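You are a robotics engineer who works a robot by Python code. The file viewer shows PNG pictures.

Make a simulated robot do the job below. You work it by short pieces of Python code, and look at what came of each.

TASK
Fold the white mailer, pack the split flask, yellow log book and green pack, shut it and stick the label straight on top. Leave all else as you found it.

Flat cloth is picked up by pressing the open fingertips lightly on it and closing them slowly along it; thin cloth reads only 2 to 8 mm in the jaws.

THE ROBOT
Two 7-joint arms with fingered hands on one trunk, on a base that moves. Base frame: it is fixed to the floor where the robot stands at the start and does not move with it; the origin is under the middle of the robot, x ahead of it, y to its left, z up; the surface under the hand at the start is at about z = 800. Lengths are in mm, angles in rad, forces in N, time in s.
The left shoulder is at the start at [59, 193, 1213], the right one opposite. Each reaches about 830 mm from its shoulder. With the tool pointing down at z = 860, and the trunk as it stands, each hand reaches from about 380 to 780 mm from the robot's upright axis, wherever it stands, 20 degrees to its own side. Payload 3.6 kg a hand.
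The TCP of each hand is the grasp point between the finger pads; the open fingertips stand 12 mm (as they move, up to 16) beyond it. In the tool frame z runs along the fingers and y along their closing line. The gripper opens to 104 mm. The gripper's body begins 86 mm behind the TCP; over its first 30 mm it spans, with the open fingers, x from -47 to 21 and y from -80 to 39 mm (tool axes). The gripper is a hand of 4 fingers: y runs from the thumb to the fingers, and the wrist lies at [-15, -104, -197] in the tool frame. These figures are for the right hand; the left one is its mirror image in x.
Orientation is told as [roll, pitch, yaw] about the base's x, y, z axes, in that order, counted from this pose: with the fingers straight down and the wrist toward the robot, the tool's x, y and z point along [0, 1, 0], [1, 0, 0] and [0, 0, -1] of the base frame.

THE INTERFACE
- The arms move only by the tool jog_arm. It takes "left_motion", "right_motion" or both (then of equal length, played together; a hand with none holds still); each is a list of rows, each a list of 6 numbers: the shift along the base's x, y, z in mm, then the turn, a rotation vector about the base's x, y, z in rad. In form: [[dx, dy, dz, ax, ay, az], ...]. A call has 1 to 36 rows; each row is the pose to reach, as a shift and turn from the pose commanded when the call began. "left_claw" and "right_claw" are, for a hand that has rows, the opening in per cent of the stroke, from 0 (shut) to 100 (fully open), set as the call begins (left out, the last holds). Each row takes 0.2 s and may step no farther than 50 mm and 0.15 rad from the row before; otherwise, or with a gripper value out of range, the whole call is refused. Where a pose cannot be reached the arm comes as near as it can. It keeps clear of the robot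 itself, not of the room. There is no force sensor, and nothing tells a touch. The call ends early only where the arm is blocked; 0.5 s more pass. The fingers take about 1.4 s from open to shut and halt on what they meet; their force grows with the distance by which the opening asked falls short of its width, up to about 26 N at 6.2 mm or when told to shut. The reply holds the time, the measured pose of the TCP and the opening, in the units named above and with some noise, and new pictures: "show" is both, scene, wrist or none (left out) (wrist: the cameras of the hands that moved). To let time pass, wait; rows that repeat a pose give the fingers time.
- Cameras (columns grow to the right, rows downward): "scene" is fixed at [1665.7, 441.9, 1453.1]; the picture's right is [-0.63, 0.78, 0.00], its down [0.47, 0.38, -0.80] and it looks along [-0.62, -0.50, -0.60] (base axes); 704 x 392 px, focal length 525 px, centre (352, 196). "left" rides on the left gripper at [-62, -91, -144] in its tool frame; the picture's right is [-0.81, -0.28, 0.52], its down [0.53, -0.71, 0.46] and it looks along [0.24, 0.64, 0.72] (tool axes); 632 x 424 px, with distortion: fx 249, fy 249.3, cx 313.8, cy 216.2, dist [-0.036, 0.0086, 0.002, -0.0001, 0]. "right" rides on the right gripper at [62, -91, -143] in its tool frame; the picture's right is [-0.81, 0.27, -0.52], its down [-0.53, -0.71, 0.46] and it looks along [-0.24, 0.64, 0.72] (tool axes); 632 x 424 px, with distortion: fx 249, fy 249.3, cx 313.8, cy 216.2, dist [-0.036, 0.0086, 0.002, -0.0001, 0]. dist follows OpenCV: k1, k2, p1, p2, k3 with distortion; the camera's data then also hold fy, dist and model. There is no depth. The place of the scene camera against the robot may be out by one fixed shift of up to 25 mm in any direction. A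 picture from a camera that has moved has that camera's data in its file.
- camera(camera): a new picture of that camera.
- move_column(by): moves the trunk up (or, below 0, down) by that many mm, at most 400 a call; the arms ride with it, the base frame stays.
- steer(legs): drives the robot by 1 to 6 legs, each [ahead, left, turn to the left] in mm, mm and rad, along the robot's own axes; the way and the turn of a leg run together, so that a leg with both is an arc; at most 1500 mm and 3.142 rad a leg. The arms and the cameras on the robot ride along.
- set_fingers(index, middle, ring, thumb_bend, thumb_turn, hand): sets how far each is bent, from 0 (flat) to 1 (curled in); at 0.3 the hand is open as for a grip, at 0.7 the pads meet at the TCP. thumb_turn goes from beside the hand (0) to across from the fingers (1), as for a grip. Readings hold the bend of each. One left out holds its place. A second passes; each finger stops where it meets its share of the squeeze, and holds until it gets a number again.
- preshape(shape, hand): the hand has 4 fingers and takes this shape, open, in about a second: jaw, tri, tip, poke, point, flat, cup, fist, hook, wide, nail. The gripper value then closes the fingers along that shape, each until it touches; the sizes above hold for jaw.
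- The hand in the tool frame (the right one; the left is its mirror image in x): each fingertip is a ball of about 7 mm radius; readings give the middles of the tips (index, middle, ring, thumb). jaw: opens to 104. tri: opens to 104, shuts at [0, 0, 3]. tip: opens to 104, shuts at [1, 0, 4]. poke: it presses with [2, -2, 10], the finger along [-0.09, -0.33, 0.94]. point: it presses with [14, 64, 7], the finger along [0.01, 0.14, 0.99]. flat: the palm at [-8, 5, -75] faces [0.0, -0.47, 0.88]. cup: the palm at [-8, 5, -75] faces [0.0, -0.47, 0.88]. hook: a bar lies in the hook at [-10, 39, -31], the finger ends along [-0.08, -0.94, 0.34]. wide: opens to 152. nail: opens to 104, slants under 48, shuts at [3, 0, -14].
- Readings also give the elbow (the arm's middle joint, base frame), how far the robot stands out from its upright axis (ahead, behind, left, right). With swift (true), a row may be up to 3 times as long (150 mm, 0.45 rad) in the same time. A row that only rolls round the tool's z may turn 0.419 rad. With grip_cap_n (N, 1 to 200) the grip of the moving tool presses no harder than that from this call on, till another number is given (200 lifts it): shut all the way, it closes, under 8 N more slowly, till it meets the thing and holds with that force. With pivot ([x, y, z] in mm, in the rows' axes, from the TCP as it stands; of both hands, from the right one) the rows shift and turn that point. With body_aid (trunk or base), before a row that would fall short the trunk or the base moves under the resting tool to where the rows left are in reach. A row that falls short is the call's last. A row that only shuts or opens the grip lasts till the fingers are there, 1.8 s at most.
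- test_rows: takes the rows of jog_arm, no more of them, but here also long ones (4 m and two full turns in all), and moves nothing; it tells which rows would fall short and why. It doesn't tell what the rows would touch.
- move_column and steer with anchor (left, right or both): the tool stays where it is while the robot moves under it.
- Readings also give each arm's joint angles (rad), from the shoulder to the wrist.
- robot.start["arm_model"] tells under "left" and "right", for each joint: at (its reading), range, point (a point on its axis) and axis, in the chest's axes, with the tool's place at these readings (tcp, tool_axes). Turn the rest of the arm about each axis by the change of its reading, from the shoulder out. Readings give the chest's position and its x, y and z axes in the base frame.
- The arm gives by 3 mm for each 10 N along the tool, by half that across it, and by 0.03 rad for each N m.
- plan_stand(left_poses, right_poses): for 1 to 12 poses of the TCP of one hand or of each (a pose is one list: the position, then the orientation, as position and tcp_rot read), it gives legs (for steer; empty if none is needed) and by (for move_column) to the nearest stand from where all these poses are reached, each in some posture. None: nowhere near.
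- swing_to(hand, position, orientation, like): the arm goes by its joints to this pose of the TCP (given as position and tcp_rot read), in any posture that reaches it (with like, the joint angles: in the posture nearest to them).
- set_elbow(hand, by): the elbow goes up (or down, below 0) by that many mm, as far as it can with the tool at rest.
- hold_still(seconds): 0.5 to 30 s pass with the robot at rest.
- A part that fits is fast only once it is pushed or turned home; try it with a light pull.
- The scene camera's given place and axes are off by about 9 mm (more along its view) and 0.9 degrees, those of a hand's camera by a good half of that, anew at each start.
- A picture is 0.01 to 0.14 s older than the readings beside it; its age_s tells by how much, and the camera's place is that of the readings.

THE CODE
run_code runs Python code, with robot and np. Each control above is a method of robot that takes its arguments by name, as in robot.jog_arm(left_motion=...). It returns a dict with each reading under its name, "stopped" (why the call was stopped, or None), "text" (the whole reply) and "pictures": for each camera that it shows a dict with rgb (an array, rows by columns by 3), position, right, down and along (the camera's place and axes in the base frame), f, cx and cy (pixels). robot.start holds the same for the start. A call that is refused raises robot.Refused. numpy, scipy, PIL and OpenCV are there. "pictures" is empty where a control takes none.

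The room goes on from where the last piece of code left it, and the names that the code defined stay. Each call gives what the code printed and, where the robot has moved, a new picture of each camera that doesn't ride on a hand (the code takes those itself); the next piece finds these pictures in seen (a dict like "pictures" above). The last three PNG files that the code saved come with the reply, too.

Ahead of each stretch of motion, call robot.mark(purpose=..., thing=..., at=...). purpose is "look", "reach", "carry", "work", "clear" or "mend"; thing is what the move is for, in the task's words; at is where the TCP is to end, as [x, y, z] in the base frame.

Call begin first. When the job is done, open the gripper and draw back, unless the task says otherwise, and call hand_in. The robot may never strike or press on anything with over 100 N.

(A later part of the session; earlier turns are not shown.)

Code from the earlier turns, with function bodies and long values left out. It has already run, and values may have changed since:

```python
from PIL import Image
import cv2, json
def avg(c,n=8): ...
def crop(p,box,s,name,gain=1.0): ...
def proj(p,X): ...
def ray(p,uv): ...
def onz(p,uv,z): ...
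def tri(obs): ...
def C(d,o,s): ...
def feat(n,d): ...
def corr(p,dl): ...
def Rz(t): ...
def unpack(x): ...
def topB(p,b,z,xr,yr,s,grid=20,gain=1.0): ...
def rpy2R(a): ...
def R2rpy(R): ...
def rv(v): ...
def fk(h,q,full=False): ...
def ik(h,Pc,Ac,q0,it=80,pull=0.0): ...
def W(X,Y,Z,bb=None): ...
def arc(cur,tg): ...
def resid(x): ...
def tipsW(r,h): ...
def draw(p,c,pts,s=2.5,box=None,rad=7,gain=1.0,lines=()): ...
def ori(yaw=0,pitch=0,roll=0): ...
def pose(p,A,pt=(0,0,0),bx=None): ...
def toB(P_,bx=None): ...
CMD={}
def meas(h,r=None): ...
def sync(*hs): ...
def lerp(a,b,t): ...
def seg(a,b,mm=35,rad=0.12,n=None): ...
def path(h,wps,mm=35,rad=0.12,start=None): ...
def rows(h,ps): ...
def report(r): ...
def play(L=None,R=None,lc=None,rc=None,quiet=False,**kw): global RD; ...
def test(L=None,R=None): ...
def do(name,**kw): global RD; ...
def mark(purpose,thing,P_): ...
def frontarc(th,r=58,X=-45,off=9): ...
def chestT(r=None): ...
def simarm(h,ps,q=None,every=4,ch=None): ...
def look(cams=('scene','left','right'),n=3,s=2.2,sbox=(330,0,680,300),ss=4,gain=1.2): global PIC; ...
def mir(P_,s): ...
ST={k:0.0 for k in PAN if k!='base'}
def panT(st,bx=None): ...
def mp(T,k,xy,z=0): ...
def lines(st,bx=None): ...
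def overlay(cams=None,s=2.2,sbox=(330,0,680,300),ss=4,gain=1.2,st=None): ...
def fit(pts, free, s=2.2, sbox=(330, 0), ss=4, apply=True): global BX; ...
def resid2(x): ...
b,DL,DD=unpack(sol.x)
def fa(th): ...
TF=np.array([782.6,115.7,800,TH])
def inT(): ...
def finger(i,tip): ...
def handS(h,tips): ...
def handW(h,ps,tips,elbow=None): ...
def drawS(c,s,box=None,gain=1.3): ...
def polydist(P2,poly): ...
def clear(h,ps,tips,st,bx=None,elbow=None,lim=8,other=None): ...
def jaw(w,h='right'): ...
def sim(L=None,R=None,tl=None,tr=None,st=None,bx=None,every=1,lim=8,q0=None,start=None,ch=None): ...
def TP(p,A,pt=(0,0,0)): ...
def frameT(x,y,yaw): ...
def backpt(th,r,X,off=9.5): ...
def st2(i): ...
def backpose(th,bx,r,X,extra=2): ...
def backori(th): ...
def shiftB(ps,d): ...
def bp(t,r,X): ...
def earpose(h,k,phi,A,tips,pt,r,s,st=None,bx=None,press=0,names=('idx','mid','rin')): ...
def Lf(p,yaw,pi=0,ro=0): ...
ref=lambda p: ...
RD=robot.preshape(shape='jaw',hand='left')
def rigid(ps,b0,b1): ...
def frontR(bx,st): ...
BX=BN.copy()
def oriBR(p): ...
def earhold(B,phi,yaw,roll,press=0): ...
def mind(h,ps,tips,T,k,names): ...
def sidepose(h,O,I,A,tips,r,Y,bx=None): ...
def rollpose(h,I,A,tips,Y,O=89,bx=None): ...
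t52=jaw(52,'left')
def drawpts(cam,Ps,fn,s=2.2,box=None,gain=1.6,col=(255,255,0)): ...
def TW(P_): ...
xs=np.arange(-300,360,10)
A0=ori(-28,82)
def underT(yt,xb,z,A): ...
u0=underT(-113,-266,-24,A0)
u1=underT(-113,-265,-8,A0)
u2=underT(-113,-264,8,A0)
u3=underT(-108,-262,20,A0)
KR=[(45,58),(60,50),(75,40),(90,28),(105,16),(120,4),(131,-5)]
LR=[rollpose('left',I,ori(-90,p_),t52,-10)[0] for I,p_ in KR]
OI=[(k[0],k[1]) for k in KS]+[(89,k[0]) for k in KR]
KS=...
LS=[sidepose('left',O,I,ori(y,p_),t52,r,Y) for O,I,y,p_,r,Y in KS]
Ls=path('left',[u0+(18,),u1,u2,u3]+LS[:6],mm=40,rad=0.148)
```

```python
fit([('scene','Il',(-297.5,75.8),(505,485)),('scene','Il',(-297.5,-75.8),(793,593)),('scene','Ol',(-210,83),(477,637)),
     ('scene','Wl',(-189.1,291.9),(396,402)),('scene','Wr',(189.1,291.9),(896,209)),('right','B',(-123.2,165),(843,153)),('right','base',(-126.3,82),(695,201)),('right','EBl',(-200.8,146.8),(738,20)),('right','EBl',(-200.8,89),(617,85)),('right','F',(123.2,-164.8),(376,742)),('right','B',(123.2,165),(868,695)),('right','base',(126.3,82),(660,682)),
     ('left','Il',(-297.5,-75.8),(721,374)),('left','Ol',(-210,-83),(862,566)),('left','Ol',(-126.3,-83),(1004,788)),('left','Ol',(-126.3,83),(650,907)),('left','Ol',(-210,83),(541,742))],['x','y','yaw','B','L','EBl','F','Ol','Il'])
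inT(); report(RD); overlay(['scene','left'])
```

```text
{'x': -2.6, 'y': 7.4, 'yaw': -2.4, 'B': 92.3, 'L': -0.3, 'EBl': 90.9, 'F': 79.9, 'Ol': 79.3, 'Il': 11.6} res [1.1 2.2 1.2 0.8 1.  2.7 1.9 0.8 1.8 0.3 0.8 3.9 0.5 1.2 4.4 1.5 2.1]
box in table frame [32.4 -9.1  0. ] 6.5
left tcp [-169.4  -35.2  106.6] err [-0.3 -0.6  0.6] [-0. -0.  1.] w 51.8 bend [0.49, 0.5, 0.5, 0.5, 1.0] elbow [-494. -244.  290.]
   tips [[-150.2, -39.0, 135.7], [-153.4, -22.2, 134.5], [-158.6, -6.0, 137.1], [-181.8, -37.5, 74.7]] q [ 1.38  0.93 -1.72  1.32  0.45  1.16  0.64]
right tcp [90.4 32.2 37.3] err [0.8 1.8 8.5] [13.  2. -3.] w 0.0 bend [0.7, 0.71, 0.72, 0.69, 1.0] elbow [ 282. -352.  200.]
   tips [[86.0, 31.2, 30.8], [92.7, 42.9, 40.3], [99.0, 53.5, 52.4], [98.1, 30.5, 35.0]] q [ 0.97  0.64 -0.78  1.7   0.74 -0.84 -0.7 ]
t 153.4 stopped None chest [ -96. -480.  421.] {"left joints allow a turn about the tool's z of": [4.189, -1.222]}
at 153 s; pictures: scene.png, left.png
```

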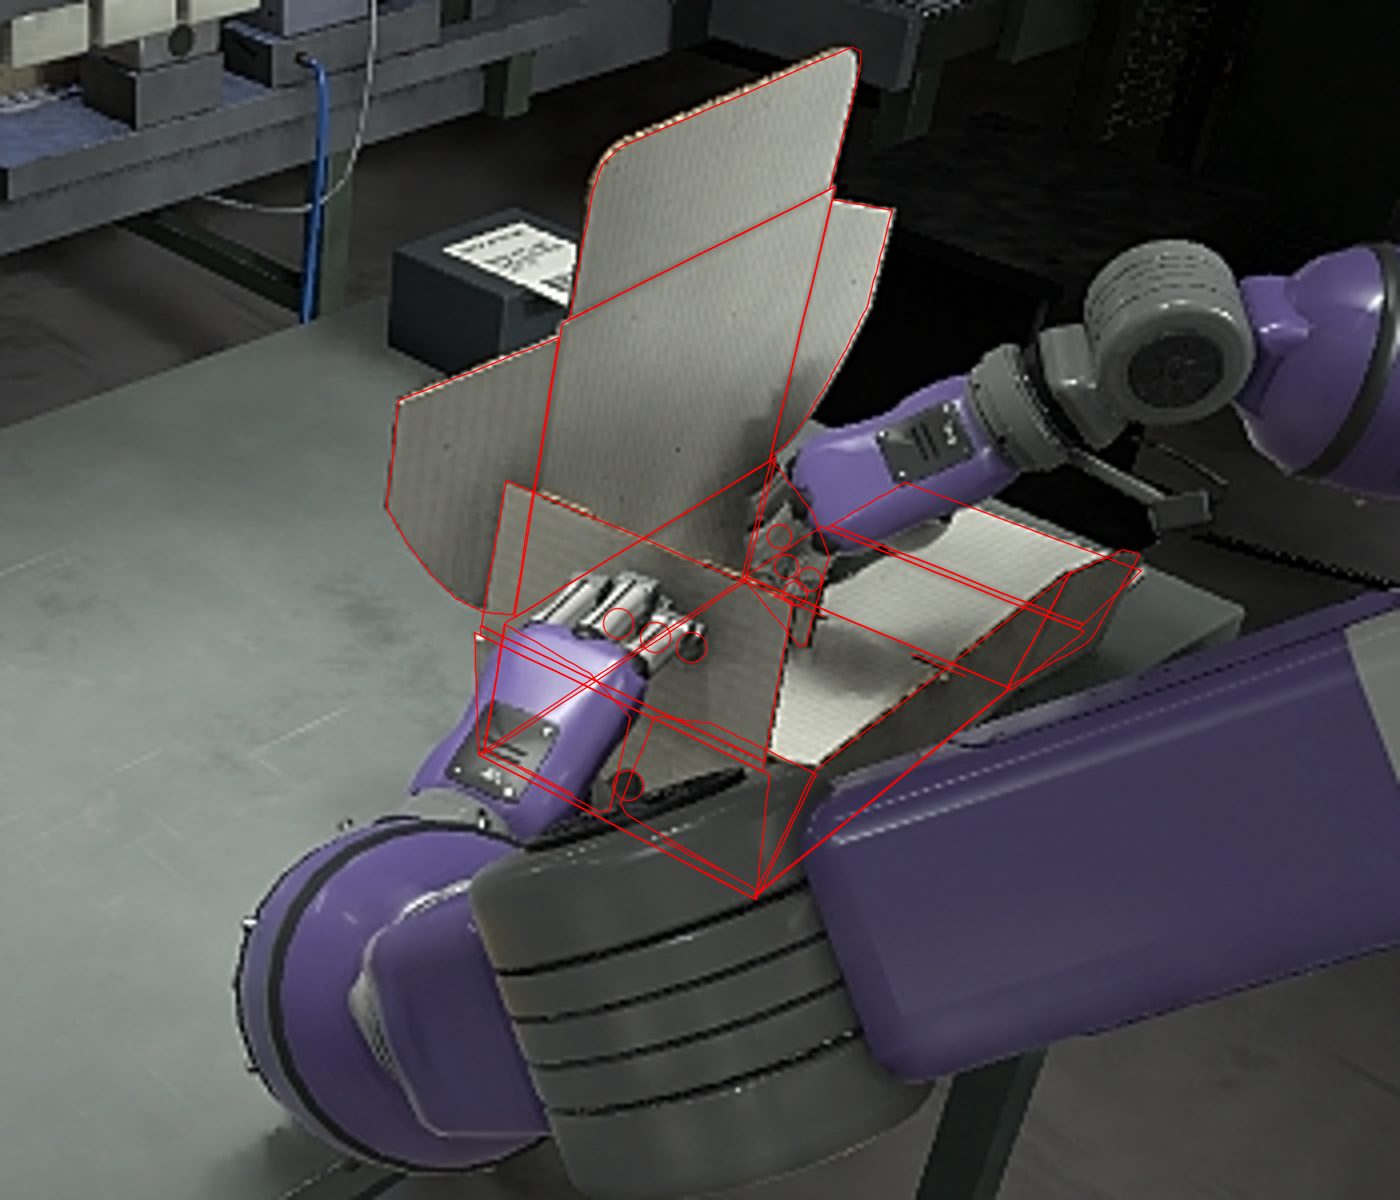

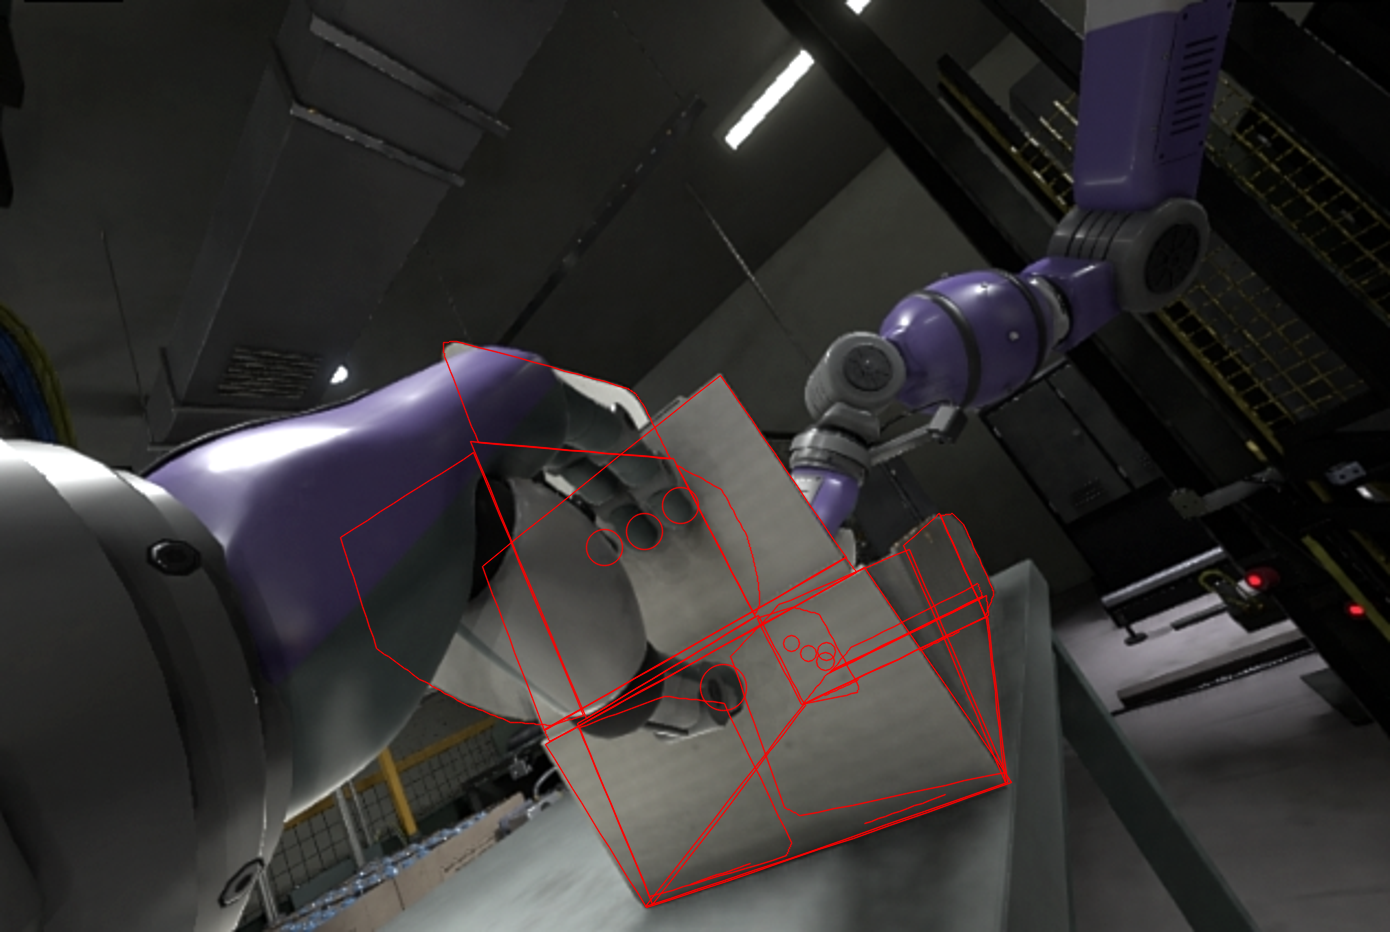

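```python
KR=[(45,58),(60,50),(75,40),(90,28),(105,16),(120,4),(131,-5)]
LR=[rollpose('left',I,ori(-90,p_),t52,-26)[0] for I,p_ in KR]
m=sidepose('left',89,22,ori(-89,61),t52,44,-18)
Ls=path('left',[m]+LR,mm=22,rad=0.11); print(len(Ls))
mark('work','white mailer (left side wall)',Ls[-1])
play(L=Ls)
ST['Ol']=89; ST['Il']=131
look(); overlay(['scene','right','left'])
```

```text
15
left tcp [-101.9  -27.2   63.8] err [ 0.5 -1.2 -0.2] [2. 1. 0.] w 52.6 bend [0.5, 0.5, 0.5, 0.5, 1.0] elbow [-345. -139.  478.]
   tips [[-68.8, -33.1, 56.4], [-69.4, -16.7, 57.2], [-68.0, 0.1, 60.8], [-136.2, -27.7, 64.1]] q [ 2.28  0.36 -2.56  1.59 -0.29  0.36  1.81]
right tcp [90.2 32.3 29.2] err [0.6 1.9 0.4] [-0.  0. -3.] w 0.0 bend [0.72, 0.72, 0.73, 0.74, 1.0] elbow [ 281. -354.  202.]
   tips [[90.2, 28.0, 24.7], [94.2, 44.1, 34.5], [100.5, 50.7, 45.3], [90.7, 35.7, 30.8]] q [ 0.96  0.63 -0.79  1.69  0.74 -0.83 -0.7 ]
t 157.3 stopped None chest [ -97. -480.  422.] {"left joints allow a turn about the tool's z of": [5.76, 0.0]}
at 157 s; pictures: scene, scene.png, right.png, left.png
```

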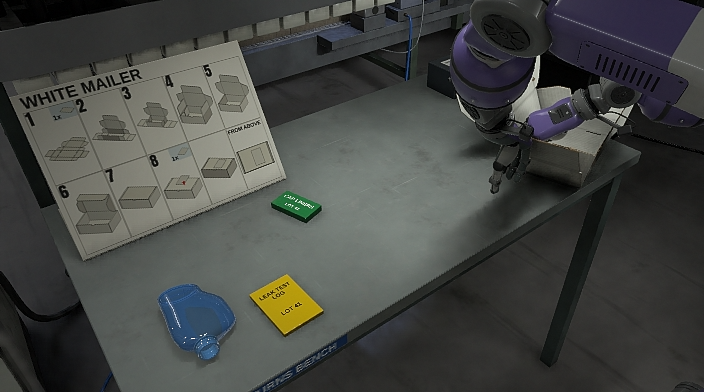

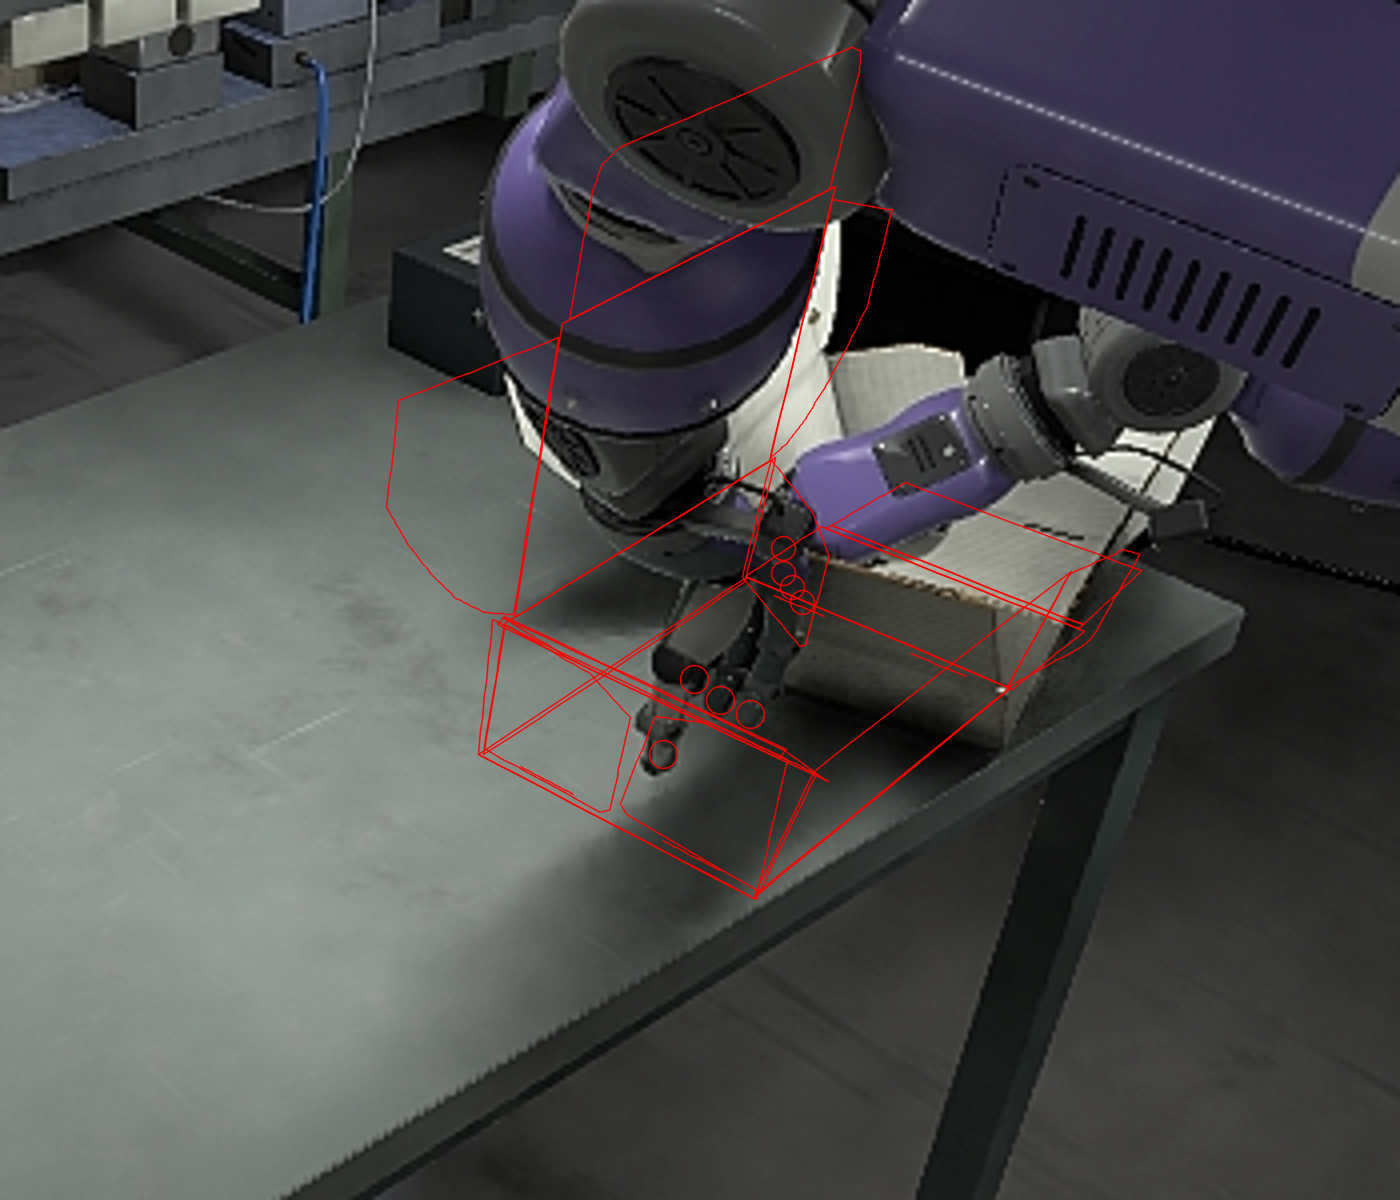

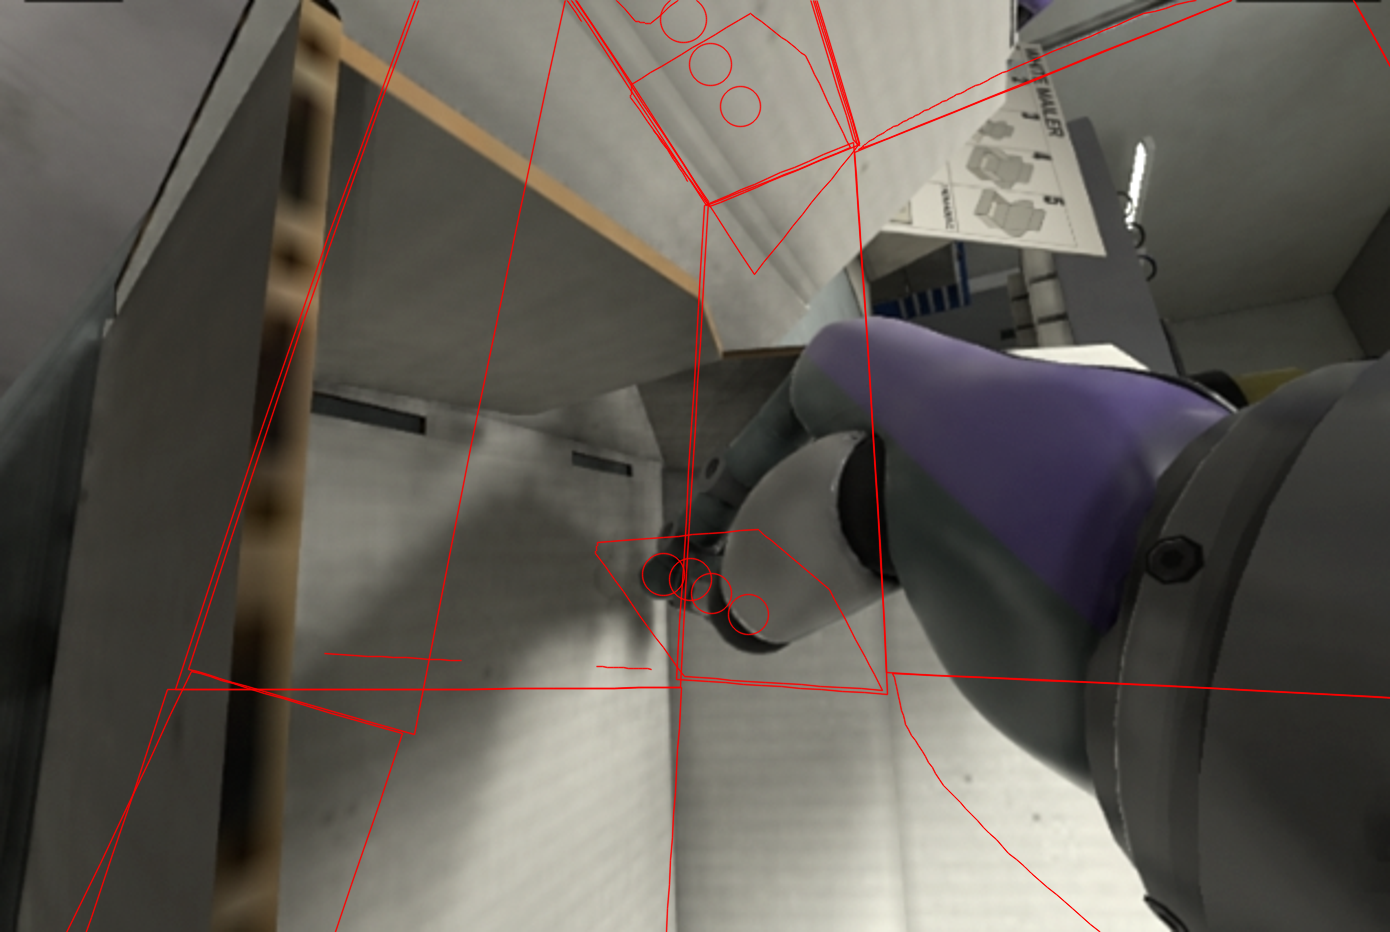

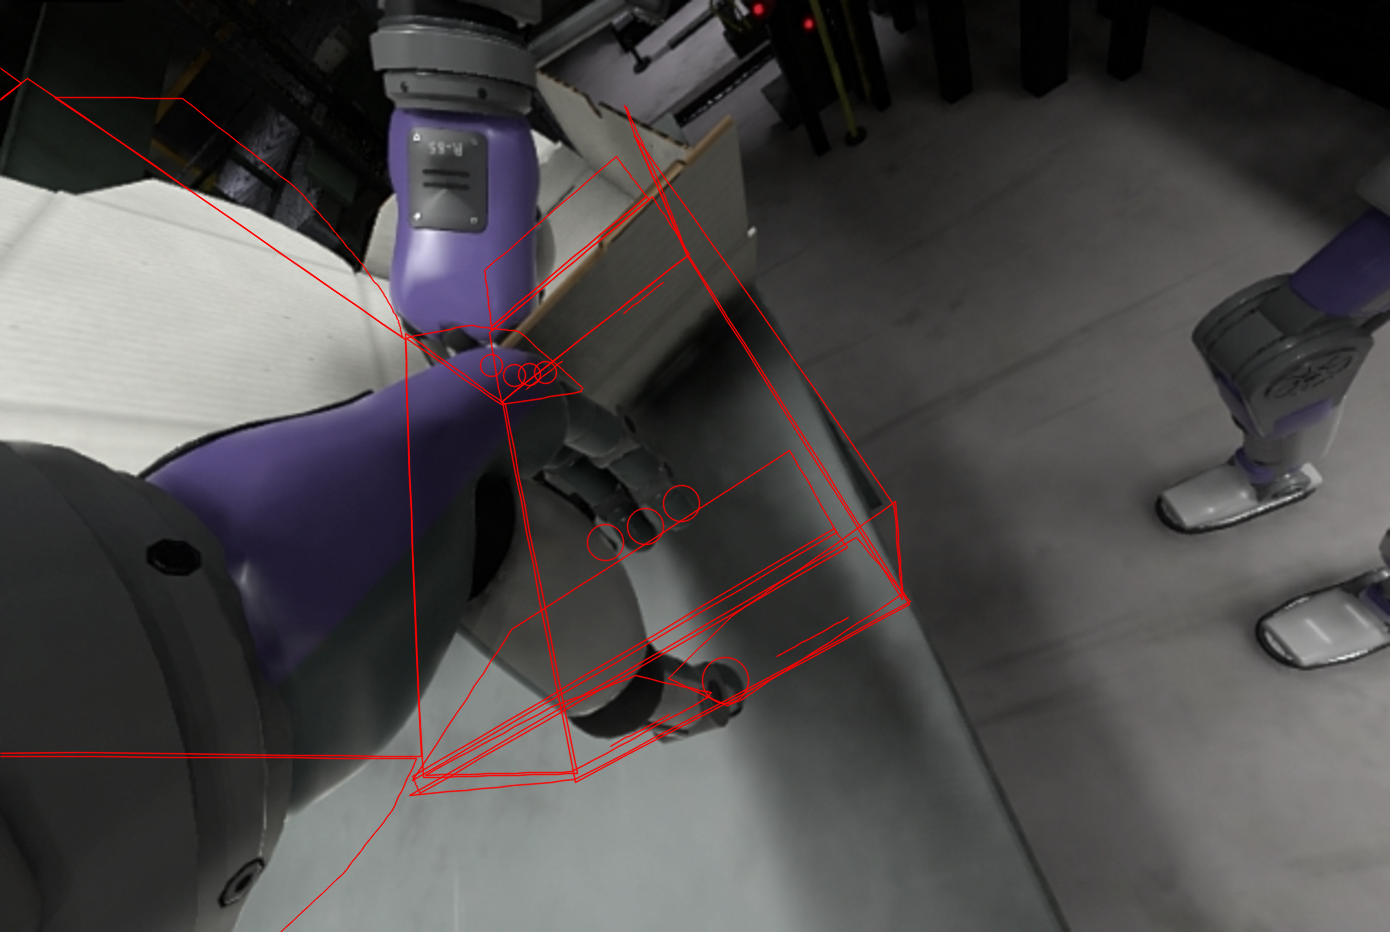

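```python
look(n=5,sbox=(440,40,680,240),ss=5,gain=1.6)
```

```text
at 157 s; pictures: scene.png, left.png, right.png
```

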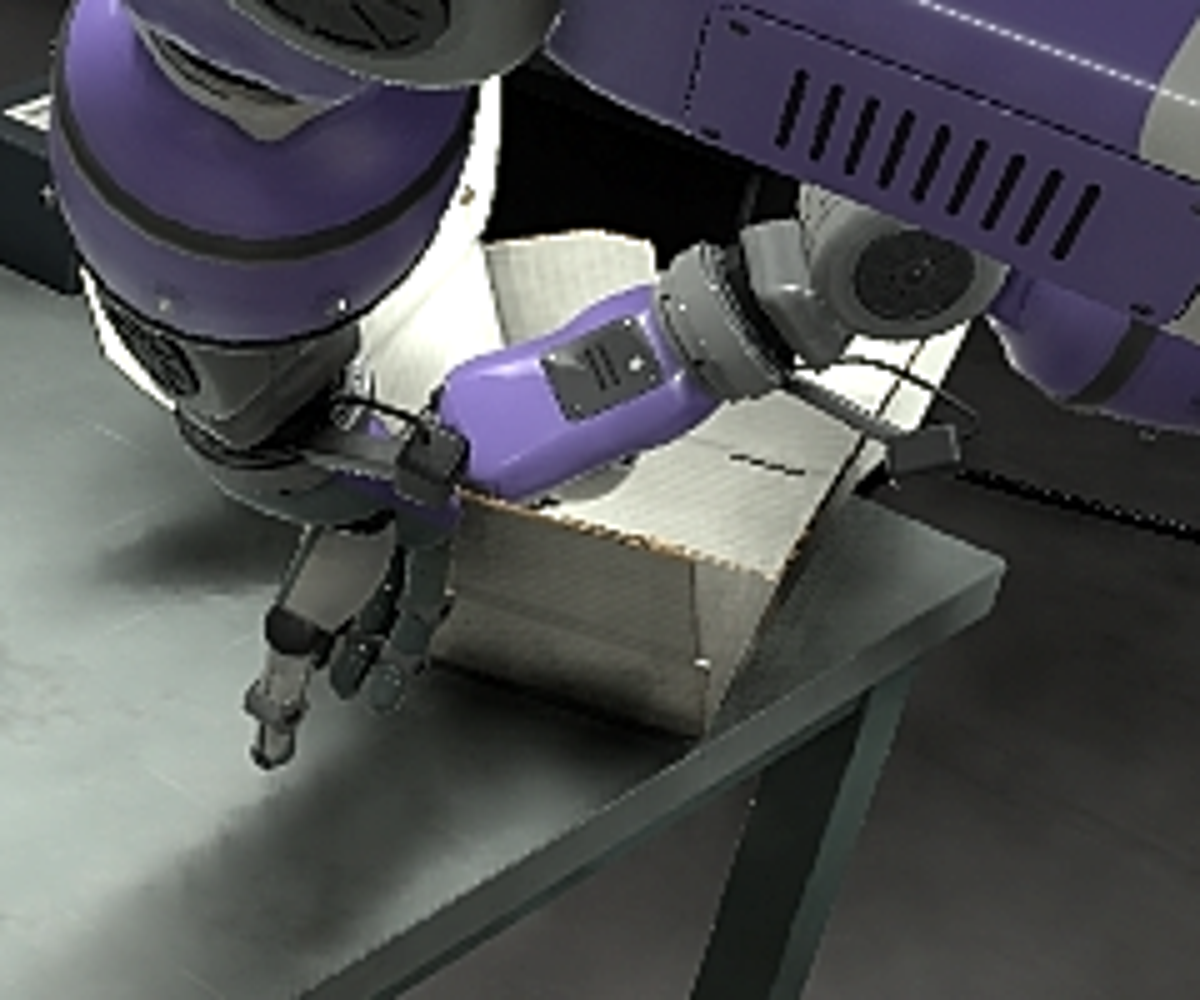

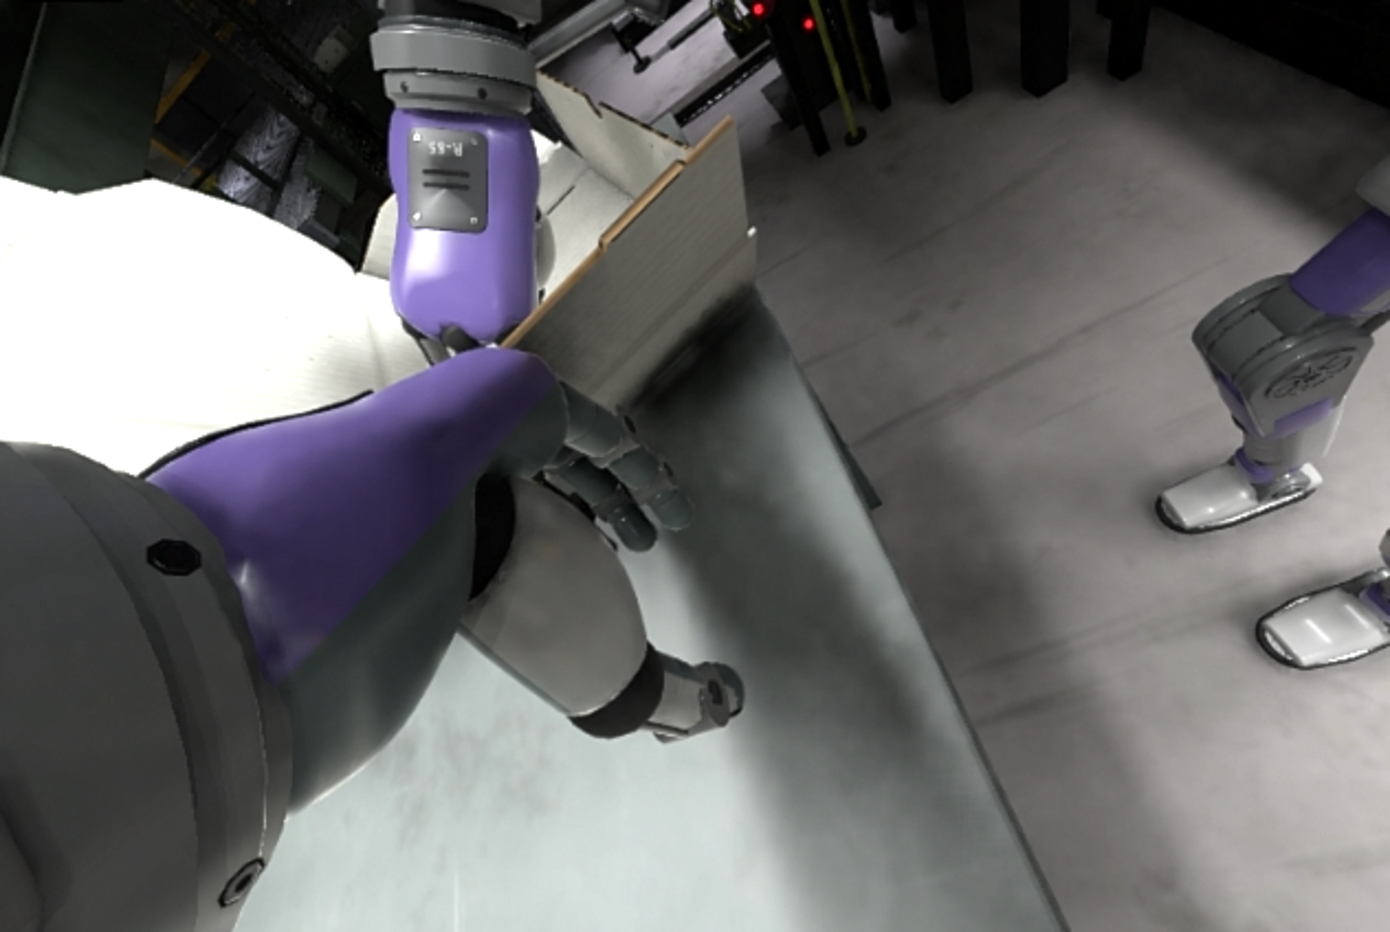

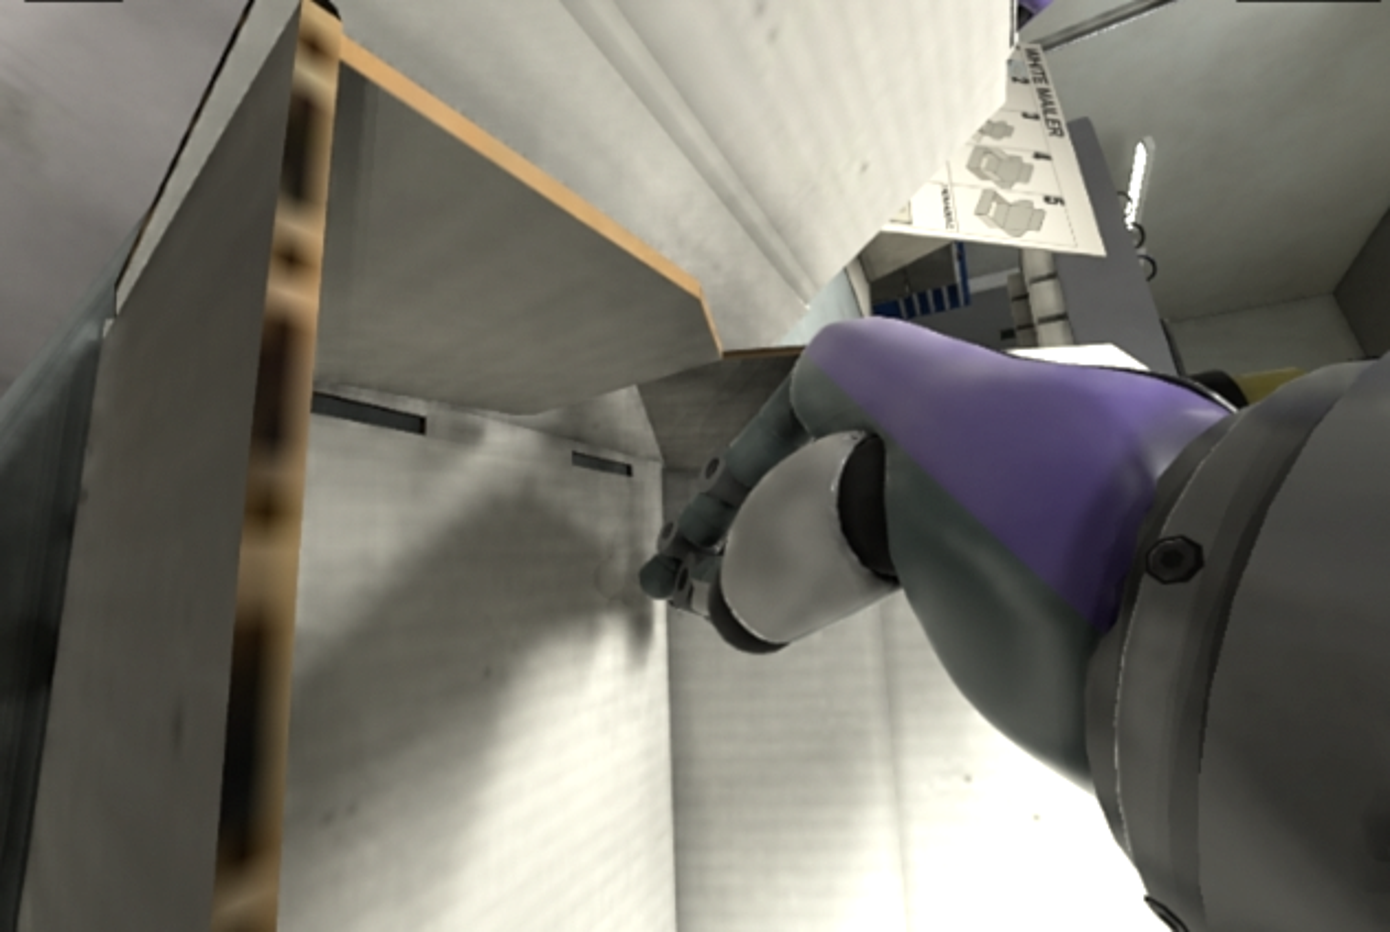

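```python
BXprev=BX.copy()
BX=frameT(215,20,20); ST.update(Ol=42,Il=25,B=55,EBr=75,EBl=76,F=78,EFl=84,L=-2)
pts=[('right','base',(-119.7,27),(572,458)),('right','base',(-119.7,60),(632,470)),('right','base',(-119.7,-27),(426,423)),('right','base',(-126.3,82),(662,463)),('right','EFl',(-175.1,-159.5),(701,294)),('right','EFl',(-200.8,-146.8),(722,357)),('right','Ol',(-210,83),(810,305)),
('scene','base',(-126.3,-82),(702,737)),('scene','Ol',(-210,-83),(703,664)),('scene','Il',(-297.5,-75.8),(692,558)),('scene','F',(-123.2,-164.8),(778,578)),('scene','base',(119.7,-27),(731,456)),('scene','base',(119.7,-60),(804,472)),('scene','B',(123.2,165),(484,243)),('scene','EBr',(200.8,146.8),(652,243)),
('left','B',(123.2,165),(358,271)),('left','Wr',(189.1,291.9),(153,179)),('left','L',(116.5,325),(62,191)),('left','Il',(-297.5,-75.8),(729,116)),('left','Ol',(-210,-83),(754,231))]
fit(pts,['x','y','yaw','B','L','F','EFl','EBr','Ol','Il'],sbox=(440,40),ss=5)
inT(); report(RD); overlay(sbox=(440,40,680,240),ss=5,gain=1.5)
```

```text
{'x': -8.8, 'y': -5.4, 'yaw': -2.5, 'B': 66.1, 'L': -0.2, 'F': 81.9, 'EFl': 88.4, 'EBr': 80.3, 'Ol': 51.7, 'Il': 3.9} res [2.  0.8 2.3 1.  1.6 0.2 2.7 1.2 0.5 0.9 0.9 0.4 0.4 0.9 0.4 1.  1.  0.2 1.7 1.8]
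box in table frame [208.6  11.9   0. ] 17.5
left tcp [-279.5   25.7   63.8] err [ 0.2 -1.3 -0.2] [2. 0. 0.] w 52.6 bend [0.5, 0.5, 0.5, 0.5, 1.0] elbow [-540.  -38.  478.]
   tips [[-248.2, 13.6, 56.4], [-245.7, 29.8, 57.2], [-241.1, 46.0, 60.8], [-313.3, 31.8, 64.1]] q [ 2.28  0.36 -2.56  1.59 -0.29  0.36  1.81]
right tcp [-79.6  47.4  29.2] err [0.9 1.8 0.4] [-0.  0. -3.] w 0.0 bend [0.72, 0.72, 0.73, 0.74, 1.0] elbow [  34. -368.  201.]
   tips [[-80.4, 43.2, 24.7], [-73.4, 58.2, 34.5], [-66.0, 63.5, 45.3], [-78.5, 50.7, 30.8]] q [ 0.96  0.63 -0.79  1.69  0.74 -0.83 -0.7 ]
t 157.3 stopped None chest [-361. -420.  422.] {"left joints allow a turn about the tool's z of": [5.76, 0.0]}
at 157 s; pictures: scene.png, left.png, right.png
```

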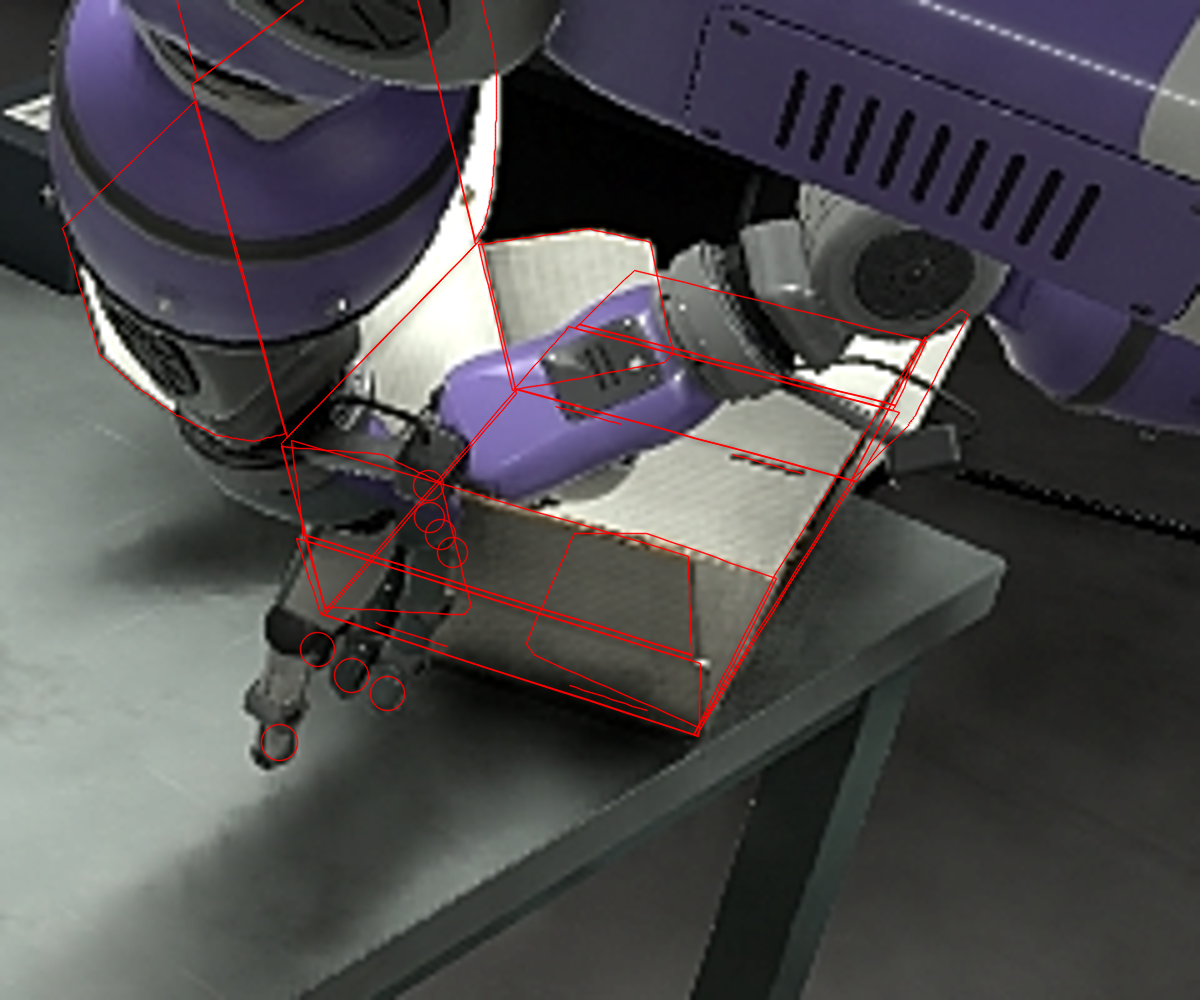

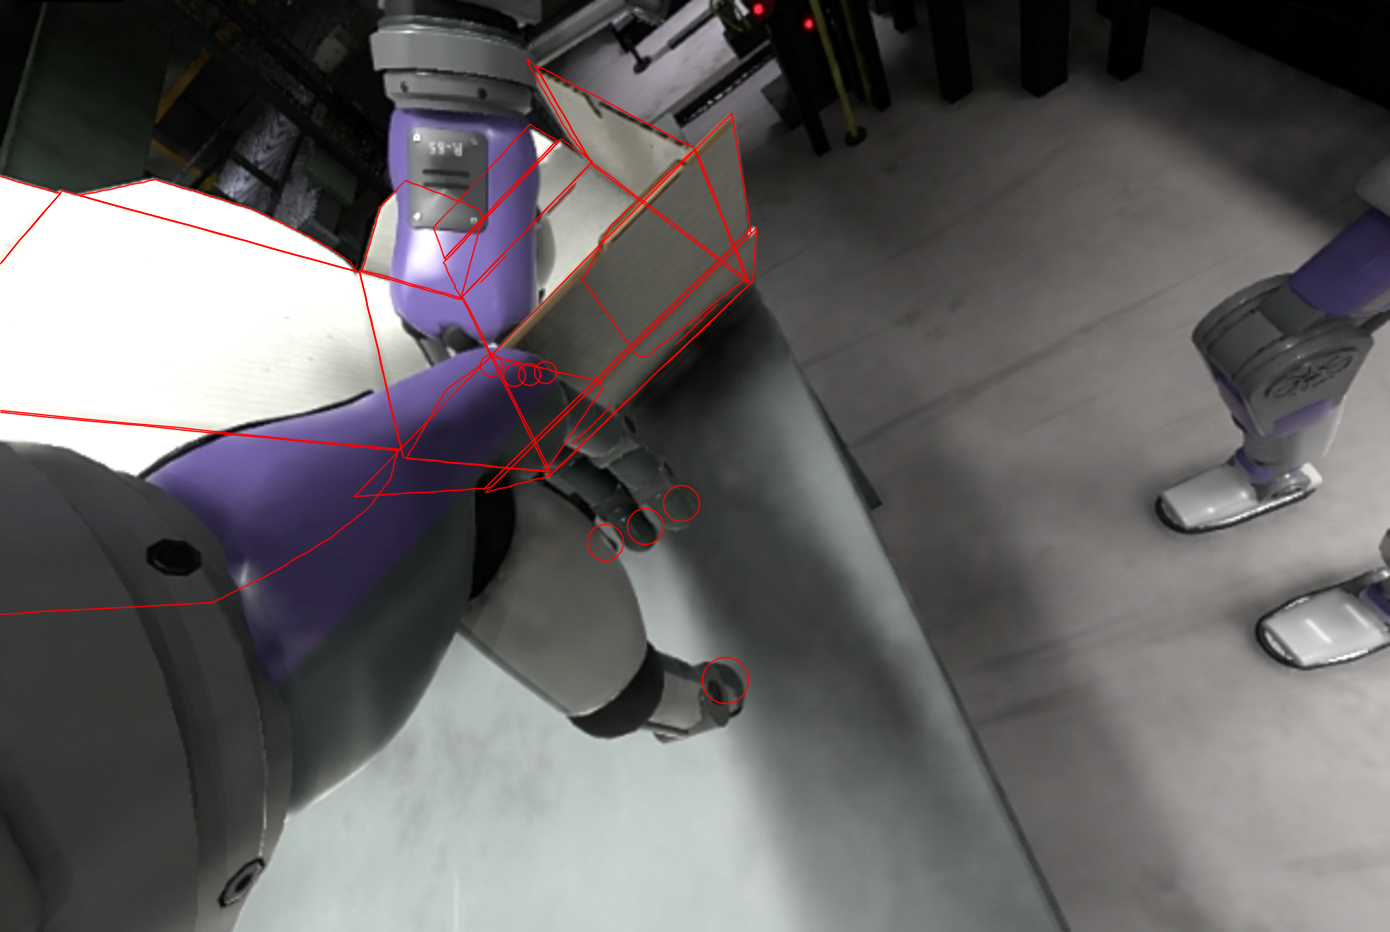

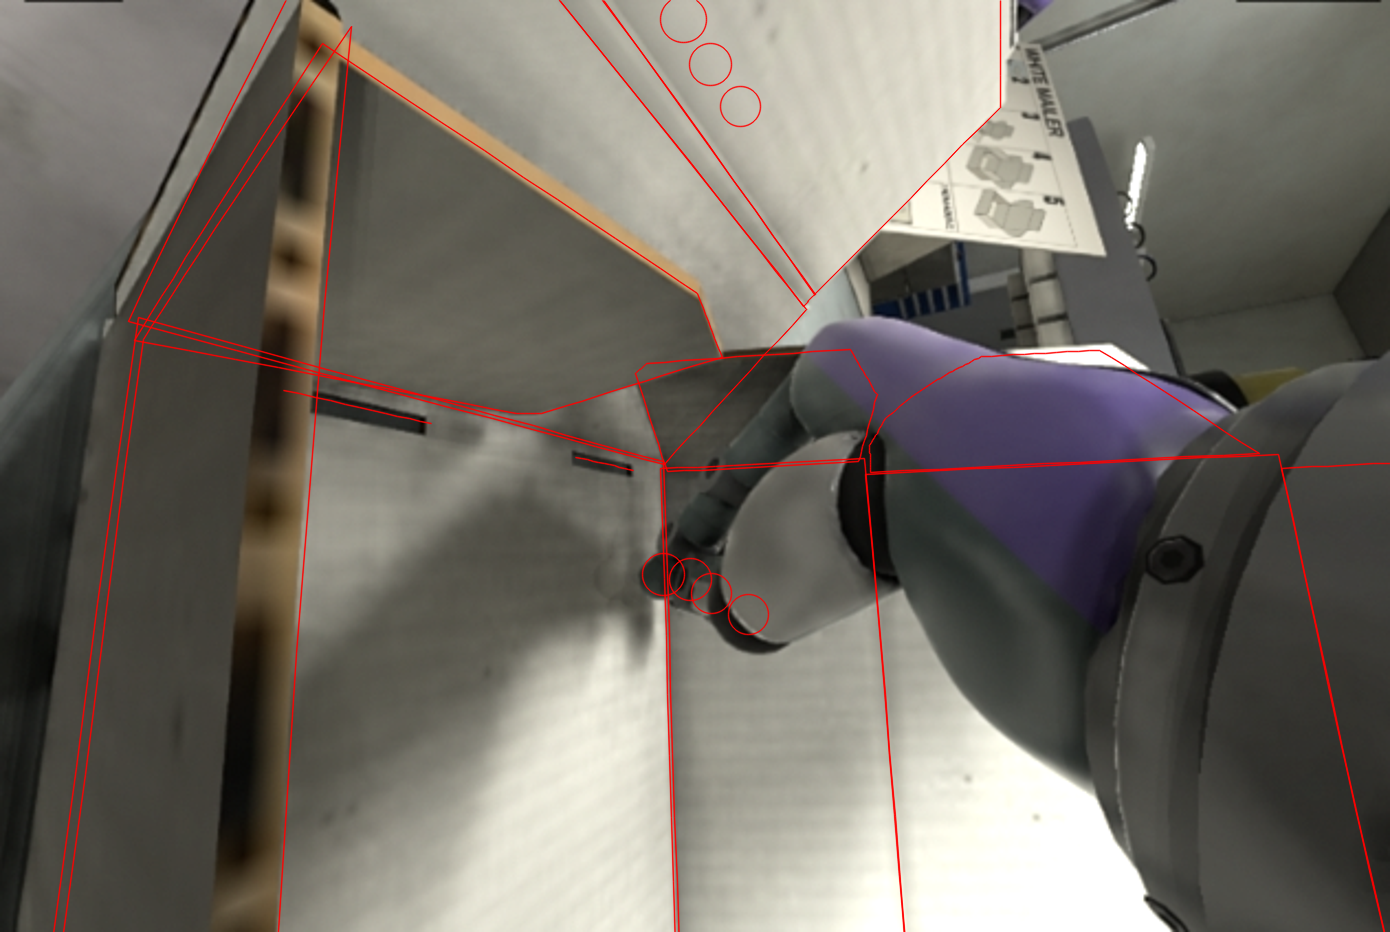

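```python
sync('right')
ST['EBl']=77
t62=jaw(62,'left')
pinR=pose((38,-87,46),ori(0,5,0))
wp=[pose((-58,30,62),ori(40,1,-24)),pose((-15,-12,108),ori(24,3,-12)),pose((28,-72,116),ori(6,5,-2)),pose((38,-87,85),ori(0,5,0)),pinR]
Rs=path('right',wp,mm=42,rad=0.145)
c=CMD['left']; print(toB(c[0]))
wl=[pose((-300,10,84),ori(-98,18)),pose((-322,-25,98),ori(-93,45))]
Ls=path('left',wl,mm=30,rad=0.10)
print(len(Rs),len(Ls))
q=sim(L=Ls,R=Rs,tl=t62,tr=lambda i:jaw(min(48,74*0.2*(i+1))),st=ST,lim=12)
test(L=Ls,R=Rs)
```

```text
[-279.75   26.97   64.  ]
10 10
0  L q4=1.6 q6=0.4 {Il: ring1:11o} R q4=1.7 q6=-0.9 {}
1  L q4=1.7 q6=0.3 {} R q4=1.8 q6=-1.0 {}
2  L q4=1.7 q6=0.4 {} R q4=1.8 q6=-1.1 {}
3  L q4=1.7 q6=0.4 {} R q4=1.9 q6=-1.1 {}
4  L q4=1.7 q6=0.4 {} R q4=1.9 q6=-1.2 {}
5  L q4=1.7 q6=0.4 {} R q4=2.0 q6=-1.2 {}
6  L q4=1.8 q6=0.4 {} R q4=2.0 q6=-1.1 {}
7  L q4=1.8 q6=0.5 {} R q4=2.0 q6=-1.1 {}
8  L q4=1.8 q6=0.5 {} R q4=2.0 q6=-1.0 {}
9  L q4=1.8 q6=0.6 {} R q4=2.0 q6=-1.0 {}
test: every row is in reach
left fingertips at the last pose, as now bent (base frame): [[872.0, 206.0, 918.0], [872.0, 189.0, 918.0], [874.0, 173.0, 922.0], [920.0, 200.0, 871.0]]
right fingertips at the last pose, as now bent (base frame): [[541.0, 244.0, 843.0], [522.0, 239.0, 844.0], [508.0, 241.0, 848.0], [532.0, 241.0, 846.0]]
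at 157 s; pictures: scene
```

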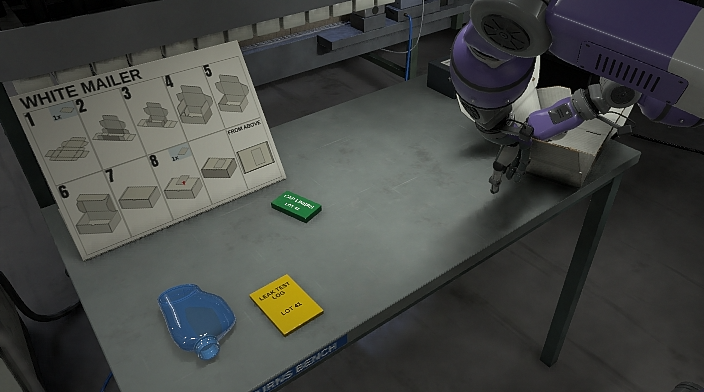

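```python
BN2=frameT(72,2,8)
wait_=sidepose('left',52,4,ori(-90,66),t62,56,-34,bx=BN2); wait_=(wait_[0]+Rz(BN2[3])@np.array([-28,0,-10.]),wait_[1])
Ls=path('left',[pose((-305,12,82),ori(-98,14)),wait_],mm=30,rad=0.125)
print(len(Ls)); q=sim(L=Ls,tl=t62,st=ST,lim=12)
t=robot.test_rows(left_motion=rows('left',Ls))['text']; print(t.split('\n')[0])
mark('mend','white mailer (pinch its front wall)',Rs[-1])
play(L=Ls,R=Rs,lc=60,rc=46)
look(); overlay()
```

```text
11
0  L q4=1.6 q6=0.3 {}
1  L q4=1.7 q6=0.4 {}
2  L q4=1.7 q6=0.4 {}
3  L q4=1.7 q6=0.5 {}
4  L q4=1.6 q6=0.6 {}
5  L q4=1.6 q6=0.7 {}
6  L q4=1.5 q6=0.9 {}
7  L q4=1.4 q6=1.0 {}
8  L q4=1.2 q6=1.2 {}
9  L q4=1.1 q6=1.4 {}
10  L q4=0.9 q6=1.5 {table: wrist:10}
every row is in reach
left tcp [-406.4   29.9   70.5] err [ 1.7 -2.2  0.6] [3. 0. 0.] w 62.0 bend [0.46, 0.46, 0.46, 0.46, 1.0] elbow [-684. -118.  254.]
   tips [[-388.8, 21.3, 103.7], [-385.7, 38.2, 103.6], [-386.2, 54.2, 106.3], [-419.9, 31.9, 34.3]] q [ 1.25  0.83 -1.61  0.92  0.29  1.54  0.76]
right tcp [ 38.9 -86.8  46.3] err [0.9 0.2 0.3] [-0. -2. -0.] w 46.3 bend [0.52, 0.52, 0.52, 0.53, 1.0] elbow [  76. -497.  225.]
   tips [[32.6, -55.2, 45.7], [49.6, -54.8, 45.3], [66.5, -54.8, 49.3], [38.3, -118.8, 41.2]] q [ 0.49  0.94 -0.26  1.96  0.79 -0.94  0.2 ]
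t 160.6 stopped None chest [-359. -419.  421.] {"left joints allow a turn about the tool's z of": [6.283, -1.745], "right joints allow a turn about the tool's z of": [4.189, -3.316]}
at 161 s; pictures: scene, scene.png, left.png, right.png
```

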